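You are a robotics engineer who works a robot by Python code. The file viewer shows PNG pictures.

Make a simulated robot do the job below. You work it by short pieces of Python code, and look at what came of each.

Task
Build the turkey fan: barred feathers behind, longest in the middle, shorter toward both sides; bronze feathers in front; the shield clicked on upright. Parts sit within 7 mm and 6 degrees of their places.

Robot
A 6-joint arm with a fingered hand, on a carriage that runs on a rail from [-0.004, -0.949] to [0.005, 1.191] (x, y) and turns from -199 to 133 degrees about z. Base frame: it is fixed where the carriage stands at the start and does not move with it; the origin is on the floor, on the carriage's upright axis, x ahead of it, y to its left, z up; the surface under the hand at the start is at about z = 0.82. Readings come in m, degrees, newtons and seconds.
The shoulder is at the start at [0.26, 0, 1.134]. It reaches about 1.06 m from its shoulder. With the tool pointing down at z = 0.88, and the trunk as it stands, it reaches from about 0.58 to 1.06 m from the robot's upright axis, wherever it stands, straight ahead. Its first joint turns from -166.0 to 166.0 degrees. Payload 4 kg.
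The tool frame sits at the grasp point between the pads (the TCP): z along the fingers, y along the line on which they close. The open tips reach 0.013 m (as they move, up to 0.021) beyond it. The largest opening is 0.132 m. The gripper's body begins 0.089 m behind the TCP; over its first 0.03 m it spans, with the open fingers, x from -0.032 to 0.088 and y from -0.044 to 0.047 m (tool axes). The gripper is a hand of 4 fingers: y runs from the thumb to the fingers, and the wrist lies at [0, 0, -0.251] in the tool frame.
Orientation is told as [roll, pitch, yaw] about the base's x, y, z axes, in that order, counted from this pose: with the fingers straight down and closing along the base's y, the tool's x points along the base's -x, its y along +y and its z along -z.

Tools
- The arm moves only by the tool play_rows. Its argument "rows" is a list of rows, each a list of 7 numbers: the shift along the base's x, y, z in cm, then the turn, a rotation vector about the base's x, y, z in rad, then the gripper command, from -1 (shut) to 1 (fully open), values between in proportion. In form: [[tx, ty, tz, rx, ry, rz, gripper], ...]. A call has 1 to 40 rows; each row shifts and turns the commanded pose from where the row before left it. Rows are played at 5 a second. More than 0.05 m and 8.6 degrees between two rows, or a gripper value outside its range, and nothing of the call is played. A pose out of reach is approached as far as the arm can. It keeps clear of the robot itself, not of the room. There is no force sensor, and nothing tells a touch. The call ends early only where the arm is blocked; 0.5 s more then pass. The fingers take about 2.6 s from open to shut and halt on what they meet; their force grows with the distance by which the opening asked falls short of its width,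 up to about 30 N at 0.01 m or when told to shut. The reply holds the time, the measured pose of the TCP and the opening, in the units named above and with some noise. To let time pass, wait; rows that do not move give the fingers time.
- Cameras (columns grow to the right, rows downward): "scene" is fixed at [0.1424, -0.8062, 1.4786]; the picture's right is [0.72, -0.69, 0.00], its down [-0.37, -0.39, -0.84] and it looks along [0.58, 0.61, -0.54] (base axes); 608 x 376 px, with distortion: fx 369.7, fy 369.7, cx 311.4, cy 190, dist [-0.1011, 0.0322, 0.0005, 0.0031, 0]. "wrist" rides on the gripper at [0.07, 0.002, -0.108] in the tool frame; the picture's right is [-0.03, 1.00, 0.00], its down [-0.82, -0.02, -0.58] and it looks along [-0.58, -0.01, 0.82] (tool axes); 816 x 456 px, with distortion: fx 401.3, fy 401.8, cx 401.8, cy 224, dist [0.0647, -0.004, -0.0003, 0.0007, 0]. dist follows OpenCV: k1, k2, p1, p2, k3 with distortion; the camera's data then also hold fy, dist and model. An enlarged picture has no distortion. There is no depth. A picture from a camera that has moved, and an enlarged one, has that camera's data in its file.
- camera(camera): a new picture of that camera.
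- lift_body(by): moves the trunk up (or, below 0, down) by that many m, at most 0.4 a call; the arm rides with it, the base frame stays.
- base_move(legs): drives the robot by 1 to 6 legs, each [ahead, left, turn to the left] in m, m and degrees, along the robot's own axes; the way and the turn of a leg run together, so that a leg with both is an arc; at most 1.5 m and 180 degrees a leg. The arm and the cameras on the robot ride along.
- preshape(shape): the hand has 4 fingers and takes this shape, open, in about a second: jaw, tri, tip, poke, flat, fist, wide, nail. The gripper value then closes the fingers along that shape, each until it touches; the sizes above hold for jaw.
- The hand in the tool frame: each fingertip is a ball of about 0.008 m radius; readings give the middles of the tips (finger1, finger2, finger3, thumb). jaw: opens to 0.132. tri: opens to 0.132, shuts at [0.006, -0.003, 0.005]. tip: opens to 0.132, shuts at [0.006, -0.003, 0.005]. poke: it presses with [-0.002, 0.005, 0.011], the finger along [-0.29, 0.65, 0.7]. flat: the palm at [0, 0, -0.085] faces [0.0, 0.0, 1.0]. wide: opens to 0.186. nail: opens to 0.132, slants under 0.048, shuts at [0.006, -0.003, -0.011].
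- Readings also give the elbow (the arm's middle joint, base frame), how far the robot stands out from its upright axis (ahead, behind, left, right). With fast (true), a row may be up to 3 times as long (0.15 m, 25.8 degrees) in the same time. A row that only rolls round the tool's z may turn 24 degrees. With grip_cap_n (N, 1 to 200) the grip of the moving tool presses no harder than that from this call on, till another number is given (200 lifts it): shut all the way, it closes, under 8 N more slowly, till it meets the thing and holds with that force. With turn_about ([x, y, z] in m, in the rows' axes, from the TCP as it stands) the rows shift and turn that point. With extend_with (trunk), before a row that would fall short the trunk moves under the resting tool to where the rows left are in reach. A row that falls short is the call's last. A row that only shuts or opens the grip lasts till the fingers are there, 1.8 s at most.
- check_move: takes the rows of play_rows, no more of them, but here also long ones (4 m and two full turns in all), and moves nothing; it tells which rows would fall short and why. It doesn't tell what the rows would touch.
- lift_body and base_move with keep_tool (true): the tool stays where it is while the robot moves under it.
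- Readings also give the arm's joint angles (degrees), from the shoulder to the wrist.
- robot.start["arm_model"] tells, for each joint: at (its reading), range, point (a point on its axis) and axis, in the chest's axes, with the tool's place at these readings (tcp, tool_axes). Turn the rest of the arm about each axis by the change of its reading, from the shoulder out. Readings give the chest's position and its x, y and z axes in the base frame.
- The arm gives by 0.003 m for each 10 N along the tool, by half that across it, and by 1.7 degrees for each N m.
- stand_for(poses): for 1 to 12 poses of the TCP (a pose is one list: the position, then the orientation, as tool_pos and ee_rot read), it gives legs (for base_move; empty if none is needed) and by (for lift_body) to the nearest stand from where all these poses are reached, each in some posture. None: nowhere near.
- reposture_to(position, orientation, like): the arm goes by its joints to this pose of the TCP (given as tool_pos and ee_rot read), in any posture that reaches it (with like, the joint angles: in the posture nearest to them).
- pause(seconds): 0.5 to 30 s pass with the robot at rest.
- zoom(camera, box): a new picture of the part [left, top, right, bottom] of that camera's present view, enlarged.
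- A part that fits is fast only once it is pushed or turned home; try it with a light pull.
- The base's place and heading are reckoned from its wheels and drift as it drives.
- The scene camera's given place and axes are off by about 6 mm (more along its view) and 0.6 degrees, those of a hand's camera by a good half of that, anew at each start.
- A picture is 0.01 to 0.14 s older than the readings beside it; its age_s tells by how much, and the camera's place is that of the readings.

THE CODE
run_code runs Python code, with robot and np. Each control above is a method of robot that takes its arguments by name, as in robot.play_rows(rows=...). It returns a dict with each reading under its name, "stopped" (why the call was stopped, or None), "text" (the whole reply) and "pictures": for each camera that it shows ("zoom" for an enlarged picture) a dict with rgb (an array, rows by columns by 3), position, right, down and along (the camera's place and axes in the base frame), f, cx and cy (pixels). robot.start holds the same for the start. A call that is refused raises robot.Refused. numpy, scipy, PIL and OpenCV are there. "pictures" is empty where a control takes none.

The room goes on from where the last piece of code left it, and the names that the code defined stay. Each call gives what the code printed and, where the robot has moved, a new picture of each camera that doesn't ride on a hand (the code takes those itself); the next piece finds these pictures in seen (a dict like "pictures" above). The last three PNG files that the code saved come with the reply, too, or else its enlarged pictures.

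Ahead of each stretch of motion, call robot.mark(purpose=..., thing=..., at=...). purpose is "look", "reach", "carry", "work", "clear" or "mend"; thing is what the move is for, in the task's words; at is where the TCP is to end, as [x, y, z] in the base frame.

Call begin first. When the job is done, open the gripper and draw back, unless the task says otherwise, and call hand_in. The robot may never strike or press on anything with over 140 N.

Request:
begin()

```text
The code runs in /workdir/runs/start0.
time: 0.0
tool_pos: [0.5408, 0.0227, 1.2812]
ee_rot: [0.1, -0.1, 0.0]
width: 0.132
shape: jaw
fingertips: [[0.0187, 0.0736, 0.0042], [-0.0175, 0.0735, 0.005], [-0.0184, -0.0741, 0.0053], [0.018, -0.074, 0.0053]]
joint angles: [-4.8, -18.5, 0.0, 117.0, 0.0, 81.5, -85.2]
elbow: [0.1651, -0.0092, 1.5476]
trunk travel left (down, up): [-0.45, 0.178]
robot x, y, heading: [0.0013, 0.0042, -0.5]
stands out: [0.582, 0.3, 1.422, 1.179]
chest position: [0.2598, 0.0007, 1.1332]
chest axes: [[1.0, 0.0, 0.0], [0.0, 1.0, 0.0], [0.0, 0.0, 1.0]]
at 0 s; pictures: scene
```

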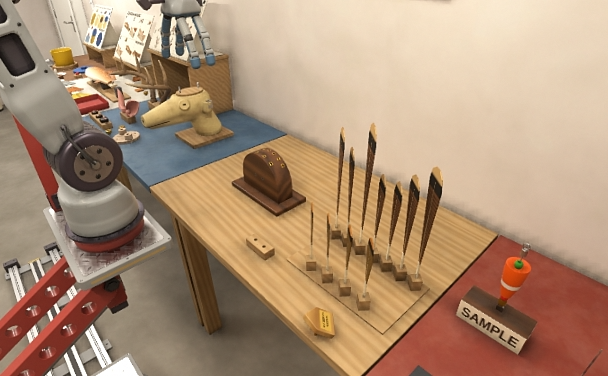

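```python
import numpy as np
from PIL import Image
print(robot.start.keys())
print(robot.start['arm_model'])
print(robot.start['text'])
def save(p,name,scale=1):
    im=Image.fromarray(p['rgb'])
    if scale!=1: im=im.resize((int(im.width*scale),int(im.height*scale)),Image.LANCZOS)
    im.save(name)
r=robot.zoom(camera='scene',box=[215,130,325,225]); z1=r['pictures']['zoom']; save(z1,'z1.png'); print({k:v for k,v in z1.items() if k!='rgb'}, z1['rgb'].shape)
r=robot.zoom(camera='scene',box=[280,110,480,340]); z2=r['pictures']['zoom']; save(z2,'z2.png'); print(z2['rgb'].shape)
r=robot.camera(camera='wrist'); w0=r['pictures']['wrist']; save(w0,'w0.png'); print({k:v for k,v in w0.items() if k!='rgb'})
```

```text
dict_keys(['stopped', 'text', 'time', 'tool_pos', 'ee_rot', 'width', 'shape', 'fingertips', 'joint angles', 'elbow', 'trunk travel left (down, up)', 'robot x, y, heading', 'stands out', 'chest position', 'chest axes', 'pictures', 'arm_model'])
{'at': [-4.76, -18.54, 0.0, 117.02, -0.01, 81.52, -85.24], 'range': [[-164.0, 164.0], [-84.0, 118.0], [0.0, 0.0], [2.0, 147.0], [-164.0, 164.0], [-115.0, 115.0], [-172.0, 172.0]], 'point': [[0.0, 0.0, -0.1625], [0.0, 0.0, 0.0], [-0.0403, -0.0034, 0.1206], [-0.0965, -0.008, 0.4147], [0.028, 0.0023, 0.4366], [0.28, 0.0233, 0.3989], [0.28, 0.0233, 0.3289]], 'axis': [[0.0, 0.0, -1.0], [-0.083, 0.9965, 0.0], [0.0, 0.0, 0.0], [-0.083, 0.9965, 0.0], [0.9857, 0.0821, -0.1474], [-0.083, 0.9965, -0.0001], [0.0, -0.0001, -1.0]], 'slides': [False, False, False, False, False, False, False], 'tcp': [0.28, 0.0233, 0.1476], 'tool_axes': [[-1.0, -0.0001, 0.0], [-0.0001, 1.0, -0.0001], [0.0, -0.0001, -1.0]]}
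time: 0.0
tool_pos: [0.5408, 0.0227, 1.2812]
ee_rot: [0.1, -0.1, 0.0]
width: 0.132
shape: jaw
fingertips: [[0.0187, 0.0736, 0.0042], [-0.0175, 0.0735, 0.005], [-0.0184, -0.0741, 0.0053], [0.018, -0.074, 0.0053]]
joint angles: [-4.8, -18.5, 0.0, 117.0, 0.0, 81.5, -85.2]
elbow: [0.1651, -0.0092, 1.5476]
trunk travel left (down, up): [-0.45, 0.178]
robot x, y, heading: [0.0013, 0.0042, -0.5]
stands out: [0.582, 0.3, 1.422, 1.179]
chest position: [0.2598, 0.0007, 1.1332]
chest axes: [[1.0, 0.0, 0.0], [0.0, 1.0, 0.0], [0.0, 0.0, 1.0]]
{'position': array([ 0.1424, -0.8062,  1.4786]), 'right': array([ 0.7204, -0.6935,  0.    ]), 'down': array([-0.3743, -0.3888, -0.8419]), 'along': array([ 0.5839,  0.6065, -0.5397]), 'f': 1454.6, 'cx': 469.1, 'cy': 238.6, 'age_s': 0.103} (378, 608, 3)
(378, 608, 3)
{'position': array([0.4692, 0.0249, 1.3889]), 'right': array([2.460e-02, 9.997e-01, 6.000e-04]), 'down': array([ 0.8157, -0.0204,  0.5782]), 'along': array([ 0.578 , -0.0137, -0.8159]), 'f': 401.3, 'cx': 401.8, 'cy': 224.0, 'fy': 401.8, 'dist': array([ 0.0647, -0.004 , -0.0003,  0.0007,  0.    ]), 'model': 'radial', 'age_s': 0.119}
at 0 s; pictures: z1.png, z2.png, w0.png
```

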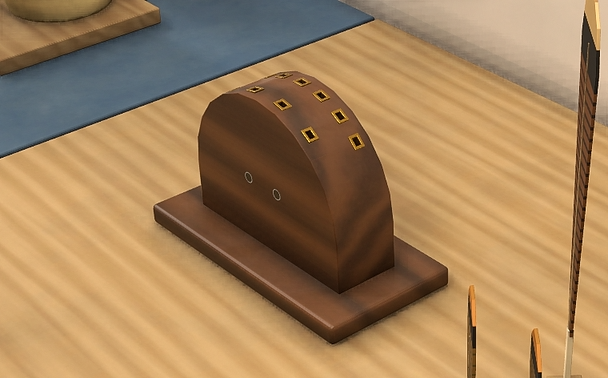

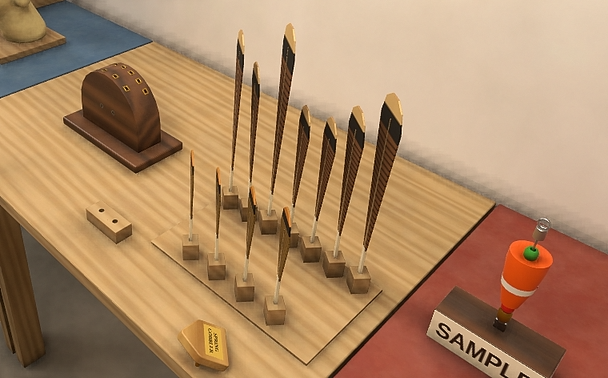

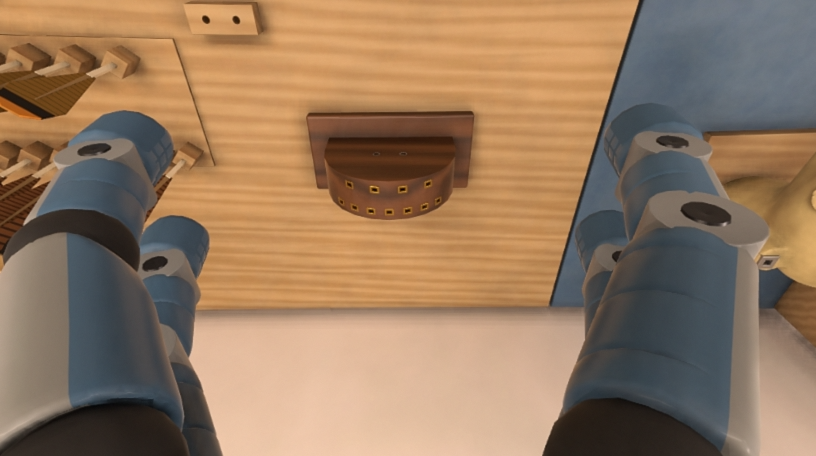

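```python
import pickle
def info(p): return {k:v for k,v in p.items() if k!='rgb'}
def Z(cam,box,name,scale=1.5):
    p=robot.zoom(camera=cam,box=box)['pictures']['zoom']; save(p,name,scale); return p
wz1=Z('wrist',[300,105,480,225],'wz1.png'); print(wz1['rgb'].shape, info(wz1))
z3=Z('scene',[290,295,350,345],'z3.png',2)
z4=Z('scene',[235,225,290,265],'z4.png',2)
```

```text
(453, 816, 3) {'position': array([0.4692, 0.0249, 1.3889]), 'right': array([2.460e-02, 9.997e-01, 6.000e-04]), 'down': array([ 0.8157, -0.0204,  0.5782]), 'along': array([ 0.578 , -0.0137, -0.8159]), 'f': 1524.7, 'cx': 452.6, 'cy': 448.9, 'age_s': 0.119}
at 0 s; pictures: wz1.png, z3.png, z4.png
```

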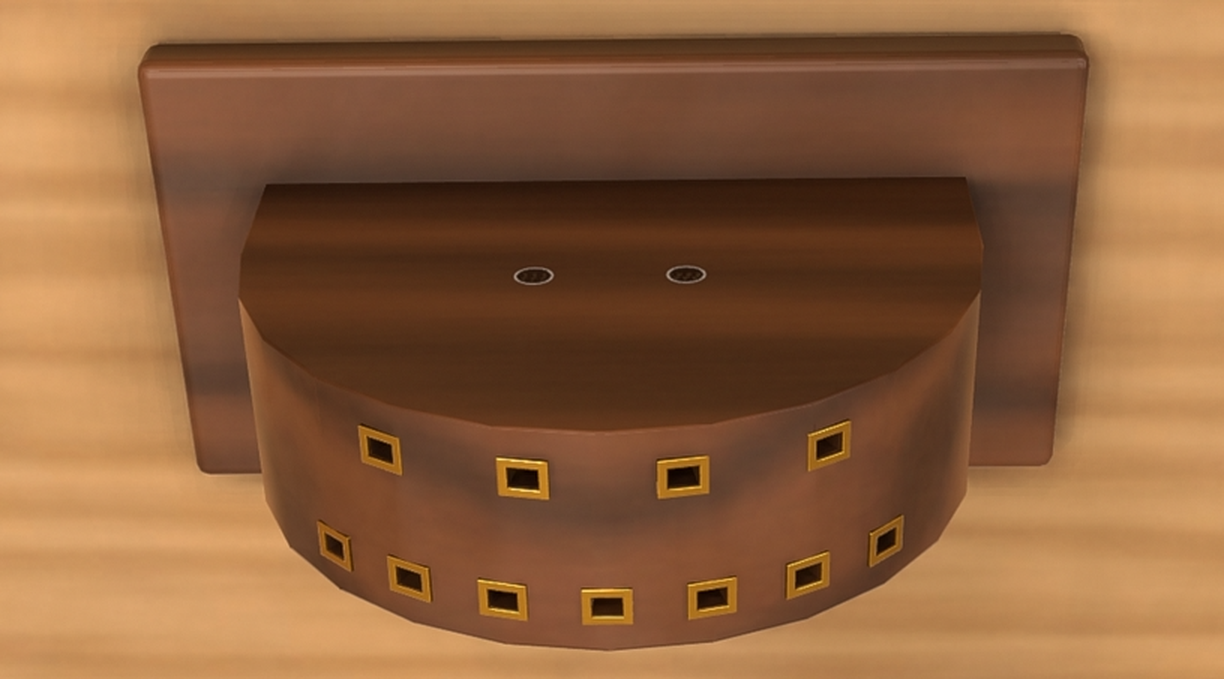

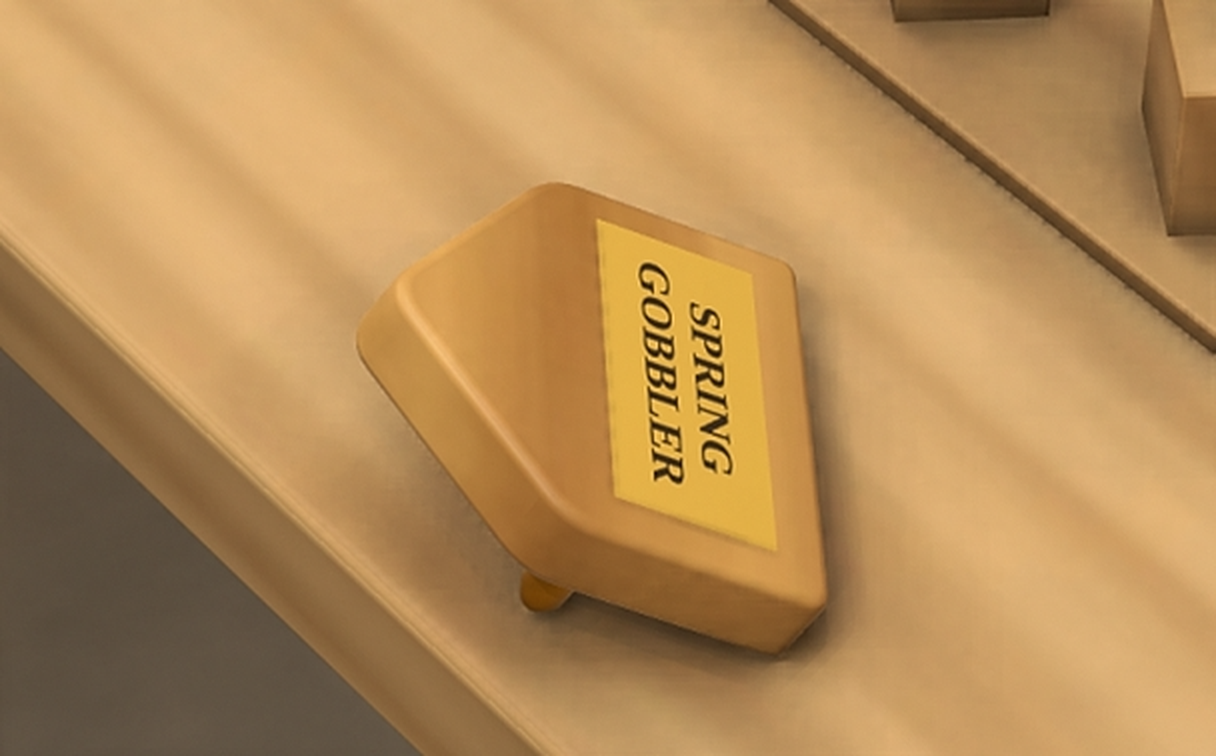

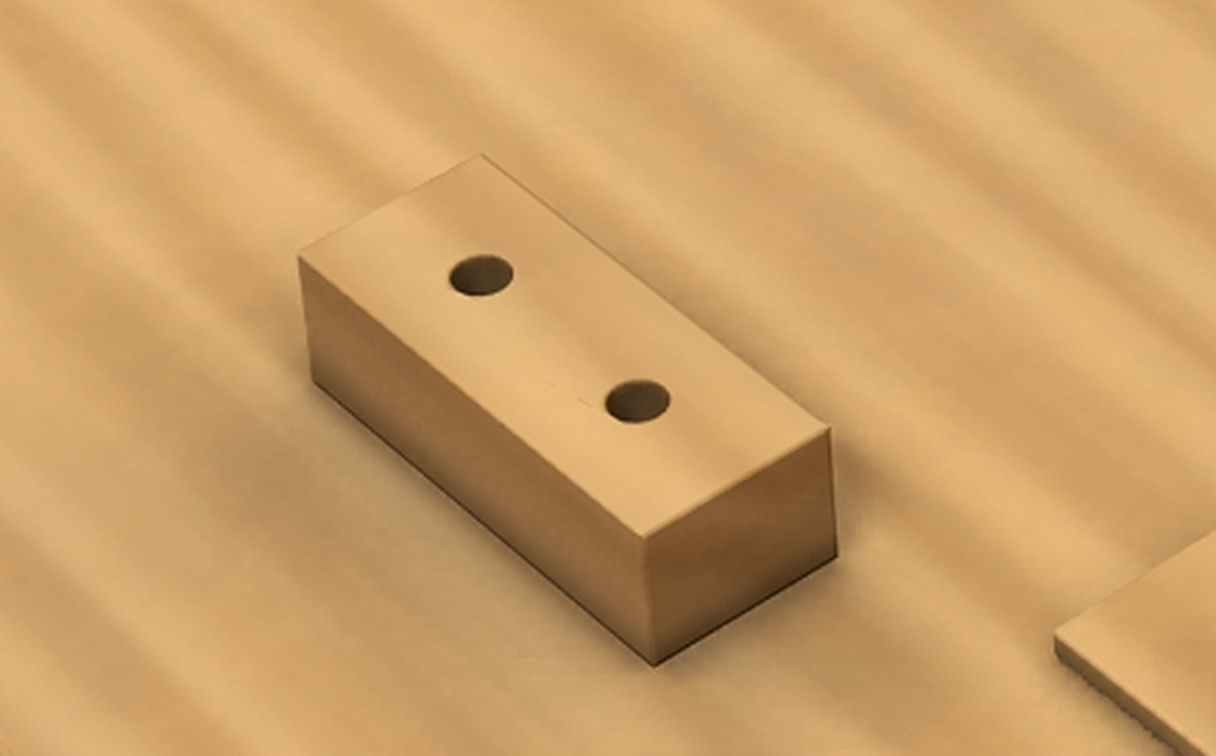

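```python
z5=Z('scene',[290,215,440,320],'z5.png',2)
z6=Z('scene',[320,115,455,215],'z6.png',2)
wz2=Z('wrist',[0,20,230,200],'wz2.png')
```

```text
at 0 s; pictures: z5.png, z6.png, wz2.png
```

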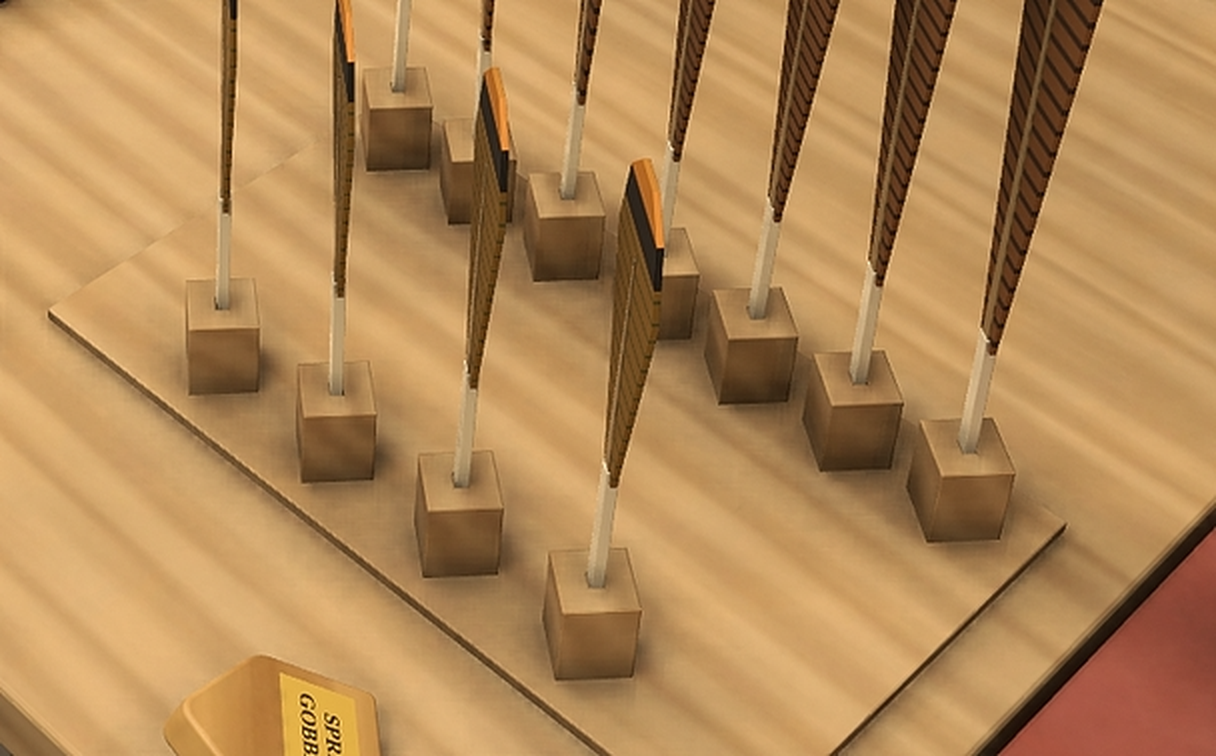

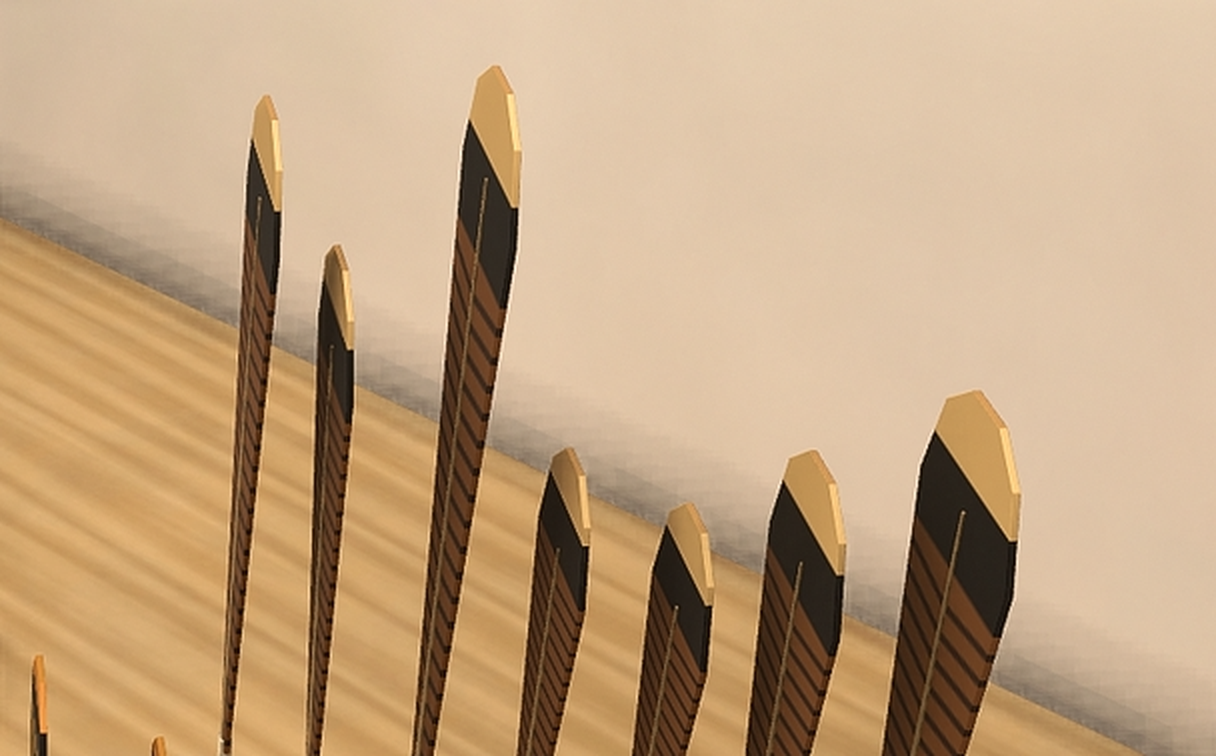

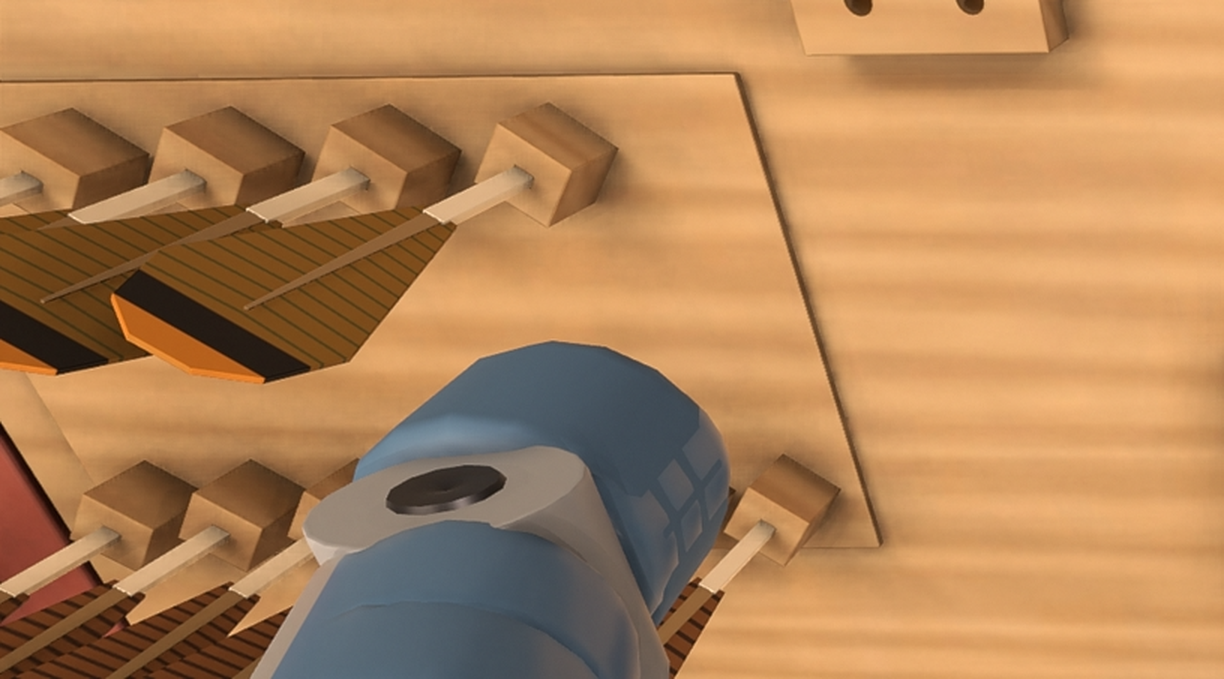

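```python
import cv2
from scipy.spatial.transform import Rotation as Rot
from scipy.optimize import least_squares
np.set_printoptions(precision=4,suppress=True,linewidth=160)
def ray(p,u,v,s=1):
    # u,v in picture scaled by s
    u=(u+0.5)/s-0.5; v=(v+0.5)/s-0.5
    if p.get('dist') is not None:
        K=np.array([[p['f'],0,p['cx']],[0,p.get('fy',p['f']),p['cy']],[0,0,1]])
        x,y=cv2.undistortPoints(np.array([[[u,v]]],float),K,np.array(p['dist'],float))[0,0]
    else:
        x=(u-p['cx'])/p['f']; y=(v-p['cy'])/p['f']
    d=np.array(p['right'])*x+np.array(p['down'])*y+np.array(p['along'])
    return np.array(p['position'],float), d/np.linalg.norm(d)
def onz(r,z):
    o,d=r; return o+d*(z-o[2])/d[2]
def tri(*rs):
    A=np.zeros((3,3));b=np.zeros(3)
    for o,d in rs:
        M=np.eye(3)-np.outer(d,d);A+=M;b+=M@o
    X=np.linalg.solve(A,b)
    return X,[float(np.linalg.norm(np.cross(X-o,d))) for o,d in rs]
def proj(p,X,s=1):
    X=np.atleast_2d(X)-np.array(p['position'])
    c=np.stack([X@np.array(p['right']),X@np.array(p['down']),X@np.array(p['along'])],1)
    x=c[:,0]/c[:,2];y=c[:,1]/c[:,2]
    if p.get('dist') is not None:
        k1,k2,p1,p2,k3=p['dist'];r2=x*x+y*y;k=1+k1*r2+k2*r2**2+k3*r2**3
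        x,y=x*k+2*p1*x*y+p2*(r2+2*x*x),y*k+p1*(r2+2*y*y)+2*p2*x*y
    uv=np.stack([x*p['f']+p['cx'],y*p.get('fy',p['f'])+p['cy']],1)
    return (uv+0.5)*s-0.5
# sockets
wb=[(335,546),(409,579),(503,600),(607,607),(712,597),(808,574),(886,541)]
wf=[(380,449),(523,478),(683,476),(829,445)]
sb=[(356,142),(339.5,116),(321.5,96),(302,82),(284,75)]
sf=[(309.5,134),(282.5,105),(255,89.5)]
for a,b in list(zip(wb,sb))+list(zip(wf,sf))+[((533,275),(277,195)),((686,274),(248.5,177))]:
    print(tri(ray(wz1,*a,1.5),ray(z1,*b)))
print('stands')
for a,b in [((522,178),(222,305)),((358,179),(336,390)),((195,181),(461,483)),((30,183),(596,582)),((765,530),(398,88)),((218,537),(859,380)),((108,537),(968,448))]:
    print(tri(ray(wz2,*a,1.5),ray(z5,*b,2)))
print('plate',tri(ray(wz2,736,73,1.5),ray(z5,49,313,2)),tri(ray(wz2,878,546,1.5),ray(z5,312,148,2)))
z7=Z('scene',[245,138,305,180],'z7.png',2)
z8=Z('scene',[335,255,400,315],'z8.png',2)
wz3=Z('wrist',[325,160,455,230],'wz3.png')
```

```text
(array([ 0.7428, -0.0595,  0.9518]), [0.0010188255726310497, 0.001018825572630905])
(array([ 0.7427, -0.0413,  0.9667]), [0.001183688865023786, 0.0011836888650237148])
(array([ 0.7431, -0.0201,  0.9755]), [0.001281187193025815, 0.0012811871930256836])
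(array([0.7428, 0.0026, 0.9793]), [0.0011473622338371771, 0.0011473622338372097])
(array([0.7425, 0.0252, 0.9771]), [0.001422588854208585, 0.0014225888542084258])
(array([ 0.711 , -0.0448,  0.9647]), [0.0012374813698930636, 0.0012374813698931067])
(array([ 0.7114, -0.0136,  0.977 ]), [0.0010150151823296618, 0.0010150151823295616])
(array([0.7112, 0.0198, 0.9779]), [0.0009378465194364037, 0.0009378465194367002])
(array([ 0.6994, -0.0144,  0.9045]), [0.0007085758186355419, 0.0007085758186356352])
(array([0.6991, 0.021 , 0.9059]), [0.00046589835918637104, 0.0004658983591866217])
stands
(array([ 0.5978, -0.3308,  0.8609]), [0.0006142484717753789, 0.0006142484717752882])
(array([ 0.5971, -0.3855,  0.8603]), [0.0008349929614868676, 0.0008349929614870326])
(array([ 0.5969, -0.4406,  0.8593]), [0.0010408822332901157, 0.0010408822332901066])
(array([ 0.5963, -0.4957,  0.8592]), [0.0012267743488757884, 0.001226774348875873])
(array([ 0.7266, -0.293 ,  0.8624]), [0.000963061691102968, 0.0009630616911028383])
(array([ 0.7253, -0.5024,  0.86  ]), [0.000860468324202896, 0.0008604683242031218])
(array([ 0.7246, -0.5442,  0.8601]), [0.001153972623500712, 0.0011539726235008112])
plate (array([ 0.5737, -0.266 ,  0.8289]), [0.0007597510702315327, 0.000759751070231167]) (array([ 0.7321, -0.2618,  0.827 ]), [0.017420820941715282, 0.01742082094171548])
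at 0 s; pictures: z7.png, z8.png, wz3.png
```

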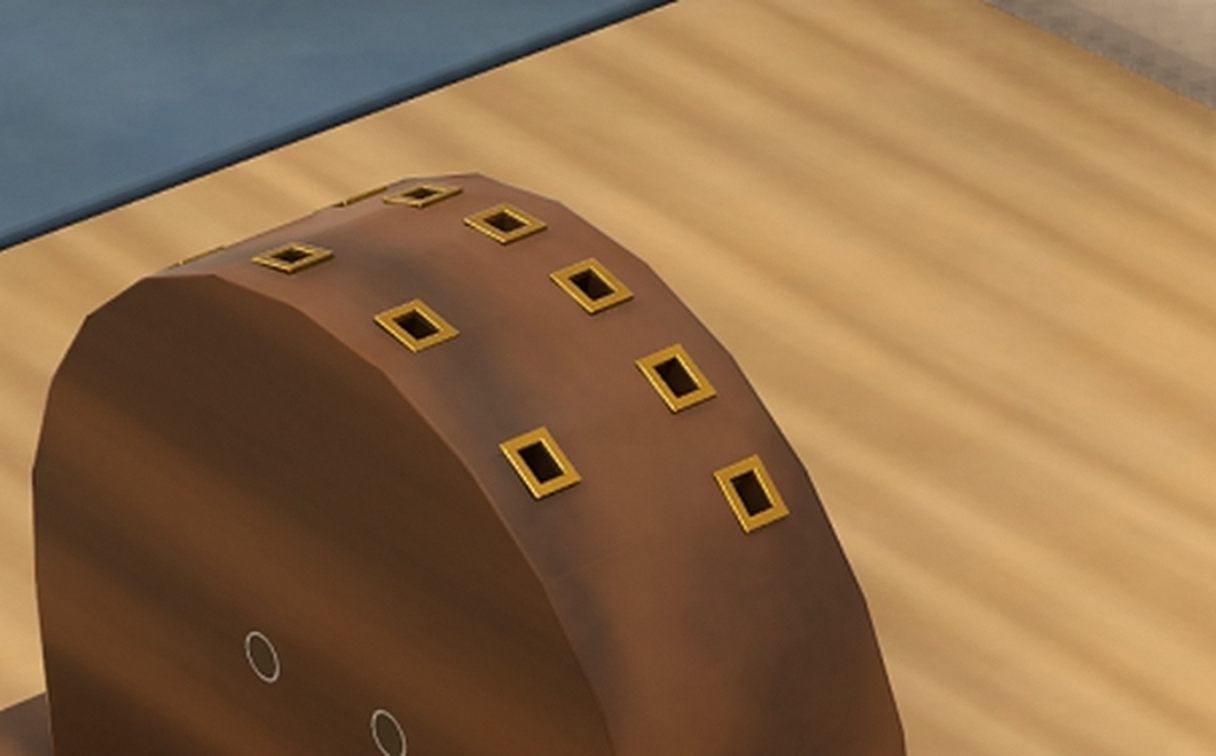

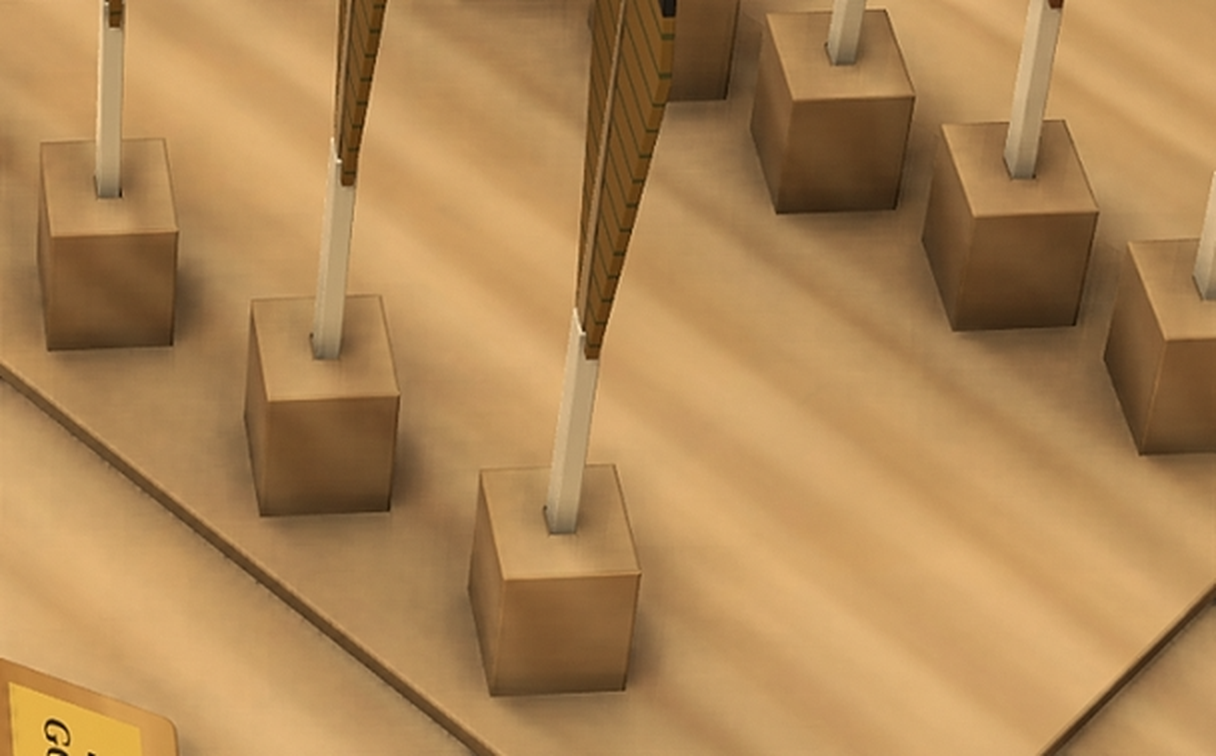

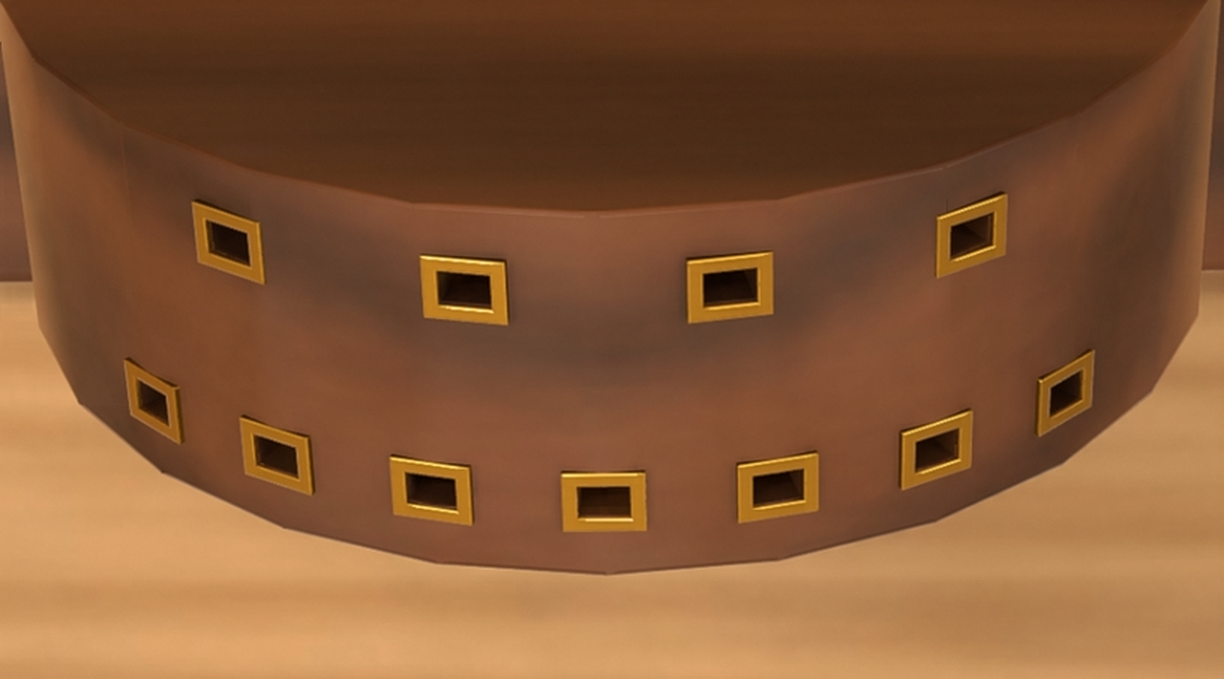

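```python
tips=[(266,96),(337,245),(496,66),(569,448),(688,503),(812,450),(977,390)]
bases=[(398,88),(479,140),(568,194),(664,255),(758,315),(859,380),(968,448)]
for i,(t,b) in enumerate(zip(tips,bases)):
    P=np.array([0.7266-0.00033*i,-0.293-0.04187*i,0.86])
    X,e=tri(ray(z6,*t,2),(P,np.array([0,0,1.])))
    print(i,P,onz(ray(z5,*b,2),0.861),X,e)
# vane start
for i,(t,P) in enumerate([((226,207),[0.5978,-0.3308,0.86]),((340,290),[0.5971,-0.3855,.86]),((470,378),[0.5969,-0.4406,.86]),((609,476),[0.5963,-0.4957,.86]),((987,344),[0.7246,-0.5442,.86]),((877,275),[0.7253,-0.5024,.86])]):
    print('vane start',tri(ray(z5,*t,2),(np.array(P),np.array([0,0,1.]))))
for (p,t,P) in [(z6,(39,656),[0.5978,-0.3308,0.86]),(z6,(158,738),[0.5971,-0.3855,.86]),(z5,(492,68),[0.5969,-0.4406,.86]),(z5,(641,159),[0.5963,-0.4957,.86])]:
    print('bronze tip',tri(ray(p,*t,2),(np.array(P),np.array([0,0,1.]))))
# stand top corners
for c in [(481,470),(615,464),(641,574),(505,579)]:
    print(onz(ray(z8,*c,2),0.8592))
for c in [(492,695),(626,689)]:
    print(onz(ray(z8,*c,2),0.829))
# vane outline bronze 1
n=np.array([1,-1,0])/2**.5
def onplane(r,P,n):
    o,d=r; return o+d*((np.array(P)-o)@n)/(d@n)
for c in [(424,213),(441,222),(456,227),(398,208),(210,244),(137,270),(112,297),(130,340),(190,375),(266,382),(352,360),(309,370)]:
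    X=onplane(ray(wz2,*c,1.5),[0.5978,-0.3308,0.86],n); print(c,X,(X-[0.5978,-0.3308,0.86])@np.array([1,1,0])/2**.5)
z9=Z('scene',[385,225,445,295],'z9.png',2)
wz4=Z('wrist',[20,35,150,125],'wz4.png')
```

```text
0 [ 0.7266 -0.293   0.86  ] [ 0.7291 -0.2917  0.861 ] [ 0.7282 -0.2949  1.151 ] [0.002473739644272579, 0.002473739644272638]
1 [ 0.7263 -0.3349  0.86  ] [ 0.7281 -0.3335  0.861 ] [ 0.7253 -0.3337  1.1158] [0.0015695207235418645, 0.001569520723541801]
2 [ 0.7259 -0.3767  0.86  ] [ 0.7284 -0.376   0.861 ] [ 0.7274 -0.3787  1.1858] [0.0024689728444773737, 0.0024689728444777007]
3 [ 0.7256 -0.4186  0.86  ] [ 0.7276 -0.4202  0.861 ] [ 0.7262 -0.4196  1.0814] [0.0011475499480417314, 0.0011475499480417806]
4 [ 0.7253 -0.4605  0.86  ] [ 0.7267 -0.4611  0.861 ] [ 0.7257 -0.4612  1.0814] [0.000804508920667632, 0.0008045089206676847]
5 [ 0.7249 -0.5023  0.86  ] [ 0.7256 -0.5028  0.861 ] [ 0.7238 -0.5002  1.1149] [0.002465777010061468, 0.0024657770100616175]
6 [ 0.7246 -0.5442  0.86  ] [ 0.7253 -0.5446  0.861 ] [ 0.7235 -0.5417  1.1495] [0.002779775305410839, 0.002779775305410682]
vane start (array([ 0.5985, -0.3315,  0.9054]), [0.000940273064541689, 0.0009402730645417574])
vane start (array([ 0.5974, -0.3858,  0.9053]), [0.00046950653188085594, 0.0004695065318807181])
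vane start (array([ 0.5973, -0.4411,  0.9061]), [0.000642900645442325, 0.0006429006454424156])
vane start (array([ 0.5966, -0.4962,  0.9062]), [0.00058854881248149, 0.000588548812481524])
vane start (array([ 0.7245, -0.544 ,  0.9065]), [0.00020817951947792271, 0.00020817951947804973])
vane start (array([ 0.7253, -0.5025,  0.9074]), [7.530237519649074e-05, 7.53023751966212e-05])
bronze tip (array([ 0.5989, -0.3318,  1.026 ]), [0.0015058035178261615, 0.0015058035178261606])
bronze tip (array([ 0.5966, -0.385 ,  1.0257]), [0.0006800890351860591, 0.0006800890351860372])
bronze tip (array([ 0.5973, -0.4411,  1.0264]), [0.0006799685497568643, 0.0006799685497568377])
bronze tip (array([ 0.5963, -0.4958,  1.0267]), [8.110652076620371e-05, 8.110652076626562e-05])
[ 0.5971 -0.4781  0.8592]
[ 0.6152 -0.4937  0.8592]
[ 0.5992 -0.5122  0.8592]
[ 0.5815 -0.4966  0.8592]
[ 0.5815 -0.4964  0.829 ]
[ 0.5994 -0.512   0.829 ]
(424, 213) [ 0.5954 -0.3332  0.9074] -0.003462140293984052
(441, 222) [ 0.5984 -0.3302  0.9063] 0.0009097061000086515
(456, 227) [ 0.6007 -0.3279  0.904 ] 0.004056873232172453
(398, 208) [ 0.5923 -0.3363  0.9129] -0.0078012549699171775
(210, 244) [ 0.5845 -0.3441  0.9739] -0.01884997758399929
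(137, 270) [ 0.5838 -0.3448  0.9978] -0.01981384897039903
(112, 297) [ 0.5863 -0.3423  1.0109] -0.01623032640145937
(130, 340) [ 0.5939 -0.3347  1.0205] -0.005521035117012502
(190, 375) [ 0.6032 -0.3254  1.02  ] 0.007617682300944257
(266, 382) [ 0.61   -0.3186  1.0077] 0.017210309241392198
(352, 360) [ 0.6137 -0.3149  0.9825] 0.02253403574754315
(309, 370) [ 0.6116 -0.317   0.9951] 0.019585857708656267
at 0 s; pictures: z9.png, wz4.png
```

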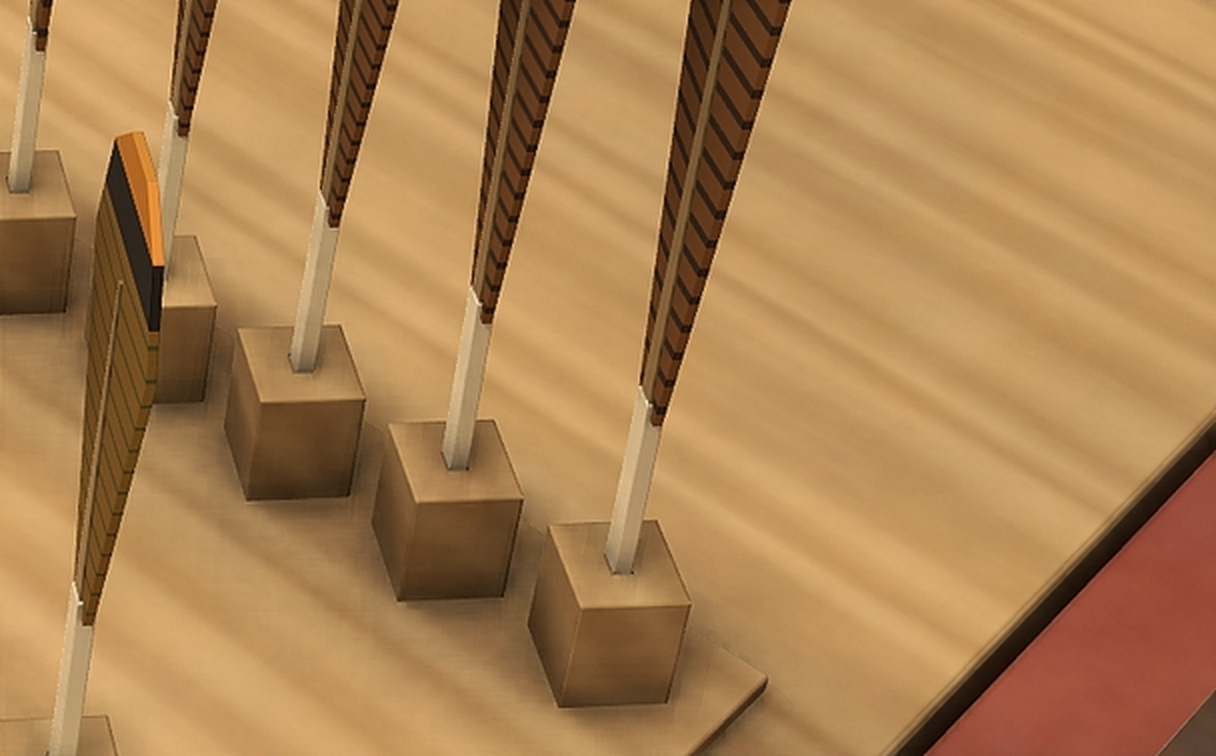

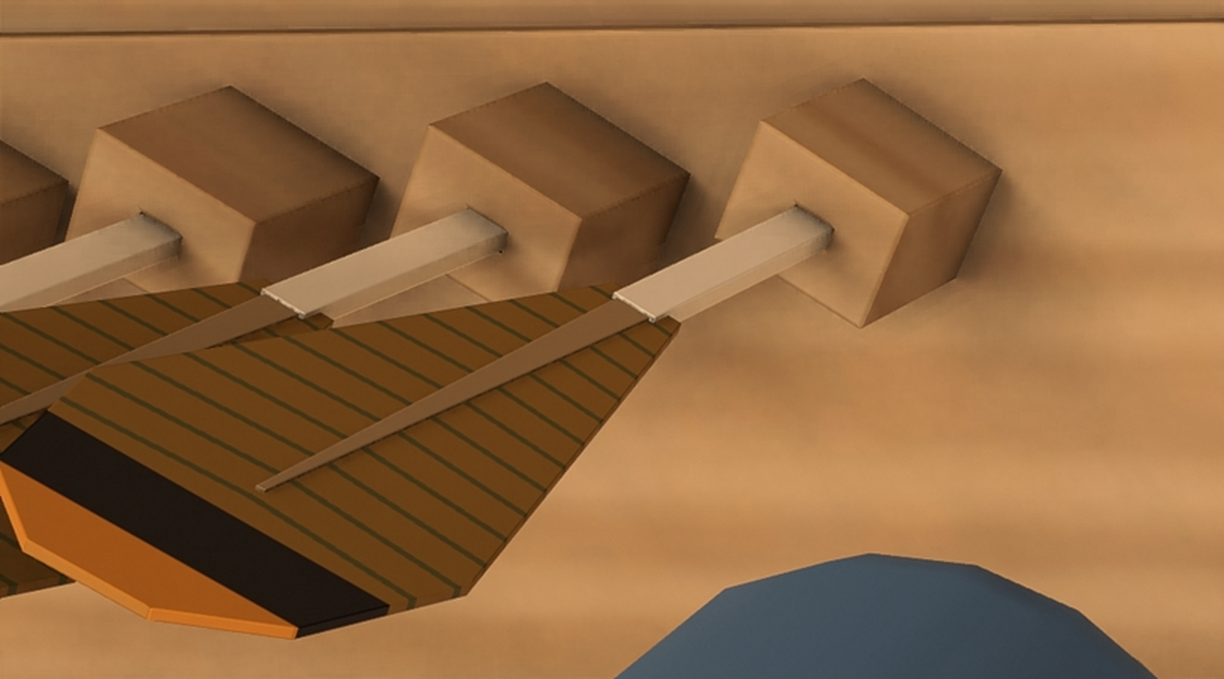

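```python
s0=robot.start['pictures']['scene']
for i in range(3):
    r=robot.camera(camera='wrist'); print({k:v for k,v in r.items() if k not in('pictures','text')}, r['pictures']['wrist']['position'], r['pictures']['wrist']['along'])
print(r['text'])
ZT=0.825
for c in [(150,187),(288,135),(498,236),(364,372)]:
    print('table',onz(ray(s0,*c),ZT))
for c in [(552,306),(200,309),(640,0)]:
    print('table w',onz(ray(w0,*c),ZT))
AM=robot.start['arm_model']
R0=np.diag([-1.,1,-1])
def rpy2R(e): return Rot.from_euler('xyz',e,degrees=True).as_matrix()@R0
def R2rpy(R): return Rot.from_matrix(R@R0.T).as_euler('xyz',degrees=True)
def fk(q,chest=np.array([0.26,0,1.134]),full=False):
    R=np.eye(3);t=np.zeros(3);pts=[]
    for i in range(7):
        p=np.array(AM['point'][i]);a=np.array(AM['axis'][i])
        pts.append(R@p+t+chest)
        if i==2: continue
        Ri=Rot.from_rotvec(a/np.linalg.norm(a)*np.radians(q[i]-AM['at'][i])).as_matrix()
        t=t+R@(p-Ri@p);R=R@Ri
    P=R@np.array(AM['tcp'])+t+chest
    Rt=R@np.array(AM['tool_axes']).T
    return (P,Rt,pts) if full else (P,Rt)
def ik(P,R,q0,chest=np.array([0.26,0,1.134])):
    idx=[0,1,3,4,5,6]
    def f(x):
        q=np.zeros(7);q[idx]=x;p,r=fk(q,chest)
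        return np.r_[(p-P)*10,Rot.from_matrix(r@R.T).as_rotvec()]
    s=least_squares(f,np.array(q0,float)[idx]);q=np.zeros(7);q[idx]=s.x
    return q.round(1),round(float(np.abs(s.fun).max()),4)
def Rx(d): return Rot.from_euler('x',d,degrees=True).as_matrix()
def Ry(d): return Rot.from_euler('y',d,degrees=True).as_matrix()
def Rz(d): return Rot.from_euler('z',d,degrees=True).as_matrix()
q0=AM['at']
H=[1.150,1.115,1.186,1.081,1.081,1.115,1.150]
for dz in (0,0.1):
  ch=np.array([0.26,0,1.134+dz]);print('dz',dz)
  for i in range(7):
    P=np.array([0.726,-0.293-0.0419*i,H[i]-0.025])
    print(i,ik(P,Rz(-130)@R0,[40,20,0,60,0,90,0],ch),ik(P+[0,0,0.07],Rz(-130)@R0,[40,20,0,60,0,90,0],ch))
  for k in range(-3,4):
    u=Rx(-15*k)@[0,0,1];L=[.326,.29,.255,.221][abs(k)]
    P=np.array([0.743,0.003,0.891])+u*(0.088+L-0.025+0.04)
    print('sock',k,P,ik(P,Rx(-15*k)@Rz(-90)@R0,[0,10,0,60,0,90,0],ch))
```

```text
{'stopped': None, 'taken': ''} [0.4692 0.0249 1.3889] [ 0.578  -0.0137 -0.8159]
{'stopped': None, 'taken': ''} [0.4692 0.0249 1.3889] [ 0.578  -0.0137 -0.8159]
{'stopped': None, 'taken': ''} [0.4692 0.0249 1.3889] [ 0.578  -0.0137 -0.8159]
taken
table [0.4677 0.3224 0.825 ]
table [1.08   0.3124 0.825 ]
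table [ 1.0597 -0.6045  0.825 ]
table [ 0.481  -0.5961  0.825 ]
table w [1.0756 0.3088 0.825 ]
table w [ 1.0652 -0.3901  0.825 ]
table w [0.5467 0.3093 0.825 ]
dz 0
0 (array([32.2, 22.2,  0. , 94.8, -0. , 63. ,  7.8]), 0.0) (array([32.2, 19.5,  0. , 87.8, -0. , 72.7,  7.8]), 0.0)
1 (array([35.7, 26.9,  0. , 92.9, -0. , 60.1,  4.3]), 0.0) (array([35.7, 23.8,  0. , 86.8, -0. , 69.4,  4.3]), 0.0)
2 (array([39. , 27.3,  0. , 81.1, -0. , 71.7,  1. ]), 0.0) (array([39. , 25.9,  0. , 72.5, -0. , 81.6,  1. ]), 0.0)
3 (array([41.9, 35.5,  0. , 83.7, -0. , 60.8, -1.9]), 0.0) (array([41.9, 32.3,  0. , 78.2, -0. , 69.5, -1.9]), 0.0)
4 (array([44.7, 39.4,  0. , 76.7, -0. , 63.9, -4.7]), 0.0) (array([44.7, 36.5,  0. , 70.8, -0. , 72.7, -4.7]), 0.0)
5 (array([47.2, 42.4,  0. , 65.7, -0. , 71.9, -7.2]), 0.0) (array([47.2, 40.8,  0. , 57.9, -0. , 81.3, -7.2]), 0.0)
6 (array([49.4, 47.3,  0. , 51.2, -0. , 81.5, -9.4]), 0.0) (array([49.4, 48.3,  0. , 38.6, -0. , 93.1, -9.4]), 0.0)
sock -3 [ 0.743  -0.2261  1.1201] (array([ 39.9,  36.4,   0. ,  83.6,  32.9,  92.2, -48.3]), 0.0)
sock -2 [ 0.743 -0.176  1.201] (array([ 32. ,  23. ,   0. ,  86.9,  25.1,  87.4, -37. ]), 0.0)
sock -1 [ 0.743  -0.0987  1.2706] (array([ 18.7,  12.8,   0. ,  87.2,  14.2,  85.1, -20.6]), 0.0)
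sock 0 [0.743 0.003 1.32 ] (array([-0.4,  9. ,  0. , 83.4, -0. , 87.7,  0.4]), 0.0)
sock 1 [0.743  0.1047 1.2706] (array([-19.4,  13. ,   0. ,  86.8, -14.2,  85.4,  21.2]), 0.0)
sock 2 [0.743 0.182 1.201] (array([-32.5,  23.4,   0. ,  86.2, -25. ,  87.8,  37.4]), 0.0)
sock 3 [0.743  0.2321 1.1201] (array([-40.3,  36.9,   0. ,  82.7, -32.7,  92.8,  48.4]), 0.0)
dz 0.1
0 (array([ 32.2,  28.4,   0. , 101.7,  -0. ,  49.9,   7.8]), 0.0) (array([32.2, 23.8,  0. , 97.3, -0. , 59. ,  7.8]), 0.0)
1 (array([35.7, 33.7,  0. , 98.6, -0. , 47.7,  4.3]), 0.0) (array([35.7, 28.7,  0. , 95. , -0. , 56.3,  4.3]), 0.0)
2 (array([39. , 31.8,  0. , 89.6, -0. , 58.7,  1. ]), 0.0) (array([39. , 28.3,  0. , 84.1, -0. , 67.6,  1. ]), 0.0)
3 (array([41.9, 42.2,  0. , 88.3, -0. , 49.5, -1.9]), 0.0) (array([41.9, 37.3,  0. , 85.5, -0. , 57.2, -1.9]), 0.0)
4 (array([44.7, 45.6,  0. , 81.4, -0. , 52.9, -4.7]), 0.0) (array([44.7, 41. ,  0. , 78.6, -0. , 60.5, -4.7]), 0.0)
5 (array([47.2, 47.3,  0. , 72.3, -0. , 60.4, -7.2]), 0.0) (array([47.2, 43.6,  0. , 68.2, -0. , 68.2, -7.2]), 0.0)
6 (array([49.4, 50.2,  0. , 60.9, -0. , 68.9, -9.4]), 0.0) (array([49.4, 47.8,  0. , 54.8, -0. , 77.4, -9.4]), 0.0)
sock -3 [ 0.743  -0.2261  1.1201] (array([ 39.9,  43.3,   0. ,  87.8,  33.1,  82.9, -54.4]), 0.0)
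sock -2 [ 0.743 -0.176  1.201] (array([ 32. ,  27.7,   0. ,  95.4,  26. ,  75.4, -42.8]), 0.0)
sock -1 [ 0.743  -0.0987  1.2706] (array([ 18.7,  15.4,   0. ,  99. ,  15. ,  71.1, -24.3]), 0.0)
sock 0 [0.743 0.003 1.32 ] (array([-0.4,  9.9,  0. , 97.4, -0. , 72.7,  0.4]), 0.0)
sock 1 [0.743  0.1047 1.2706] (array([-19.4,  15.6,   0. ,  98.7, -14.9,  71.4,  24.9]), 0.0)
sock 2 [0.743 0.182 1.201] (array([-32.5,  28.1,   0. ,  94.8, -25.8,  75.9,  43.1]), 0.0)
sock 3 [0.743  0.2321 1.1201] (array([-40.3,  43.8,   0. ,  86.9, -32.9,  83.5,  54.4]), 0.0)
at 0 s; pictures: none, as the robot has not moved
```

```python
def Rfront(yaw,pitch):
    # z forward along yaw, pitched down; x up
    z=np.array([np.cos(np.radians(pitch)),0,-np.sin(np.radians(pitch))]);y=np.array([0,-1.,0]);x=np.cross(y,z)
    return Rz(yaw)@np.stack([x,y,z],1)
print(Rfront(0,0), Ry(-90)@R0)
def lim(q):
    return all(AM['range'][i][0]<=q[i]<=AM['range'][i][1] for i in range(7))
def ikall(P,R,ch):
    out=[]
    b=-np.degrees(np.arctan2(*(P-0.251*R[:,2]-ch)[[1,0]]))
    for q5,q6 in ((0,60),(0,-60),(90,60),(-90,60),(90,-60),(-90,-60)):
        for q7 in (-90,90):
            q,e=ik(P,R,[b,20,0,110,q5,q6,q7],ch)
            q=(q+180)%360-180
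            if e<1e-3 and q[3]>0 and not any(np.abs(q-o).max()<1 for o in out): out.append(q)
    return [(q,lim(q)) for q in out]
for dy in (0,-0.3):
 for dz in (0.17,0,-0.2):
  ch=np.array([0.26,dy,1.134+dz]);print('dy,dz',dy,dz)
  for nm,P,R in [('rack0',[0.597,-0.331,0.92],Rfront(-40,15)),('rack3',[0.597,-0.496,0.92],Rfront(-40,15)),('m+33',[0.711,0.08,1.01],Rx(-33)@Rfront(0,15)),('m-33',[0.711,-0.08,1.01],Rx(33)@Rfront(0,15)),('shield',[0.69,0,0.91],Rfront(0,15))]:
    print(nm,[q for q,l in ikall(np.array(P),R,ch) if l])
# shield
for c in [(403,285),(560,195),(790,268),(823,603),(570,520),(597,219),(752,272),(777,550),(615,497)]:
    print(c,onz(ray(z3,*c,2),0.85))
print(onz(ray(z3,780,655,2),ZT),onz(ray(z3,540,610,2),ZT))
z10=Z('scene',[130,45,250,150],'z10.png',1.5)
```

```text
[[ 0.  0.  1.]
 [ 0. -1.  0.]
 [ 1.  0.  0.]] [[-0.  0.  1.]
 [ 0.  1.  0.]
 [-1.  0. -0.]]
dy,dz 0 0.17
rack0 [array([  49.2,   83.9,    0. ,  133.2,   -9.6, -111.6,   84.1])]
rack3 [array([ 66. ,  77.1,   0. , 116.6, 154.9,  87.4, -96. ]), array([ 66. ,  77.1,   0. , 116.6, -25.1, -87.4,  84. ])]
m+33 [array([ -29. ,   71.8,    0. ,  142.3, -142.3,  104.7, -103.4]), array([ -29. ,   71.8,    0. ,  142.3,   37.7, -104.7,   76.6])]
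m-33 [array([ 29. ,  71.8,   0. , 142.3, 142.3, 104.7, -76.6]), array([  29. ,   71.8,    0. ,  142.3,  -37.7, -104.7,  103.4])]
shield []
dy,dz 0 0
rack0 []
rack3 [array([ 66. ,  52.1,   0. , 132. , 154.4,  78.7, -91.8]), array([ 66. ,  52.1,   0. , 132. , -25.6, -78.7,  88.2])]
m+33 []
m-33 []
shield []
dy,dz 0 -0.2
rack0 []
rack3 [array([ 66. ,  20.9,   0. , 136.2, 148.7,  54.8, -77.9]), array([ 66. ,  20.9,   0. , 136.2, -31.3, -54.8, 102.1])]
m+33 []
m-33 []
shield []
dy,dz -0.3 0.17
rack0 [array([ -39.6,   87.1,    0. ,  136.4, -107.8,   86.1,  -47.3]), array([-39.6,  87.1,   0. , 136.4,  72.2, -86.1, 132.7])]
rack3 []
m+33 [array([ -63.4,   66.3,    0. ,  110.6, -107.6,   76.5, -127. ]), array([-63.4,  66.3,   0. , 110.6,  72.4, -76.5,  53.1])]
m-33 [array([ -41.6,   68.9,    0. ,  137.5, -147.1,   99.8,  -41.7]), array([-41.6,  68.9,   0. , 137.5,  32.9, -99.8, 138.3])]
shield [array([ -58. ,   78.9,    0. ,  117.9, -124.6,   84.2,  -75.8]), array([-58. ,  78.9,   0. , 117.9,  55.4, -84.2, 104.2])]
dy,dz -0.3 0
rack0 []
rack3 []
m+33 [array([ -63.4,   43.5,    0. ,  120.2, -104.1,   72.9, -140.1]), array([-63.4,  43.5,   0. , 120.2,  75.8, -72.9,  39.9])]
m-33 []
shield [array([ -58. ,   53.7,    0. ,  134.2, -123.5,   79.2,  -83.2]), array([-58. ,  53.7,   0. , 134.2,  56.5, -79.2,  96.8])]
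dy,dz -0.3 -0.2
rack0 []
rack3 []
m+33 [array([ -63.4,   20.2,    0. ,  118. ,  -95.2,   68.5, -166.8]), array([-63.4,  20.2,   0. , 118. ,  84.8, -68.5,  13.2])]
m-33 [array([ -41.6,    0. ,    0. ,  147. , -136.6,   51.2,  -78.6]), array([-41.6,   0. ,   0. , 147. ,  43.4, -51.2, 101.4])]
shield [array([ -58. ,   21. ,    0. ,  139.3, -115.7,   65.4, -108.3]), array([-58. ,  21. ,   0. , 139.3,  64.3, -65.4,  71.7])]
(403, 285) [ 0.4822 -0.4367  0.85  ]
(560, 195) [ 0.5092 -0.4409  0.85  ]
(790, 268) [ 0.5238 -0.4727  0.85  ]
(823, 603) [ 0.4874 -0.5131  0.85  ]
(570, 520) [ 0.4721 -0.4806  0.85  ]
(597, 219) [ 0.5101 -0.4476  0.85  ]
(752, 272) [ 0.5194 -0.4694  0.85  ]
(777, 550) [ 0.4889 -0.5033  0.85  ]
(615, 497) [ 0.479  -0.4822  0.85  ]
[ 0.4908 -0.503   0.825 ] [ 0.472 -0.475  0.825]
at 0 s; pictures: z10.png
```

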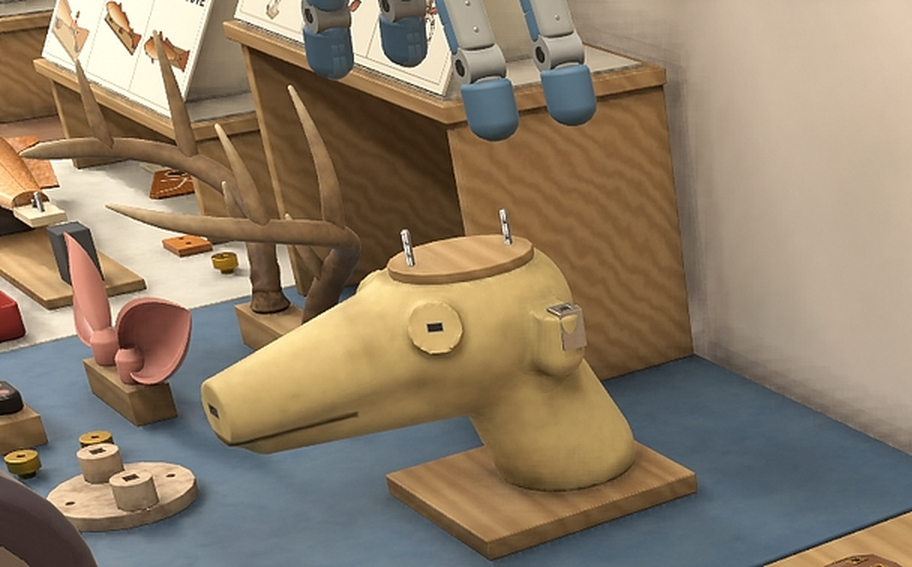

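```python
z11=Z('scene',[150,0,230,75],'z11.png',2)
z12=Z('scene',[0,130,240,376],'z12.png',1.5)
wz5=Z('wrist',[560,90,800,300],'wz5.png')
```

```text
at 0 s; pictures: z11.png, z12.png, wz5.png
```

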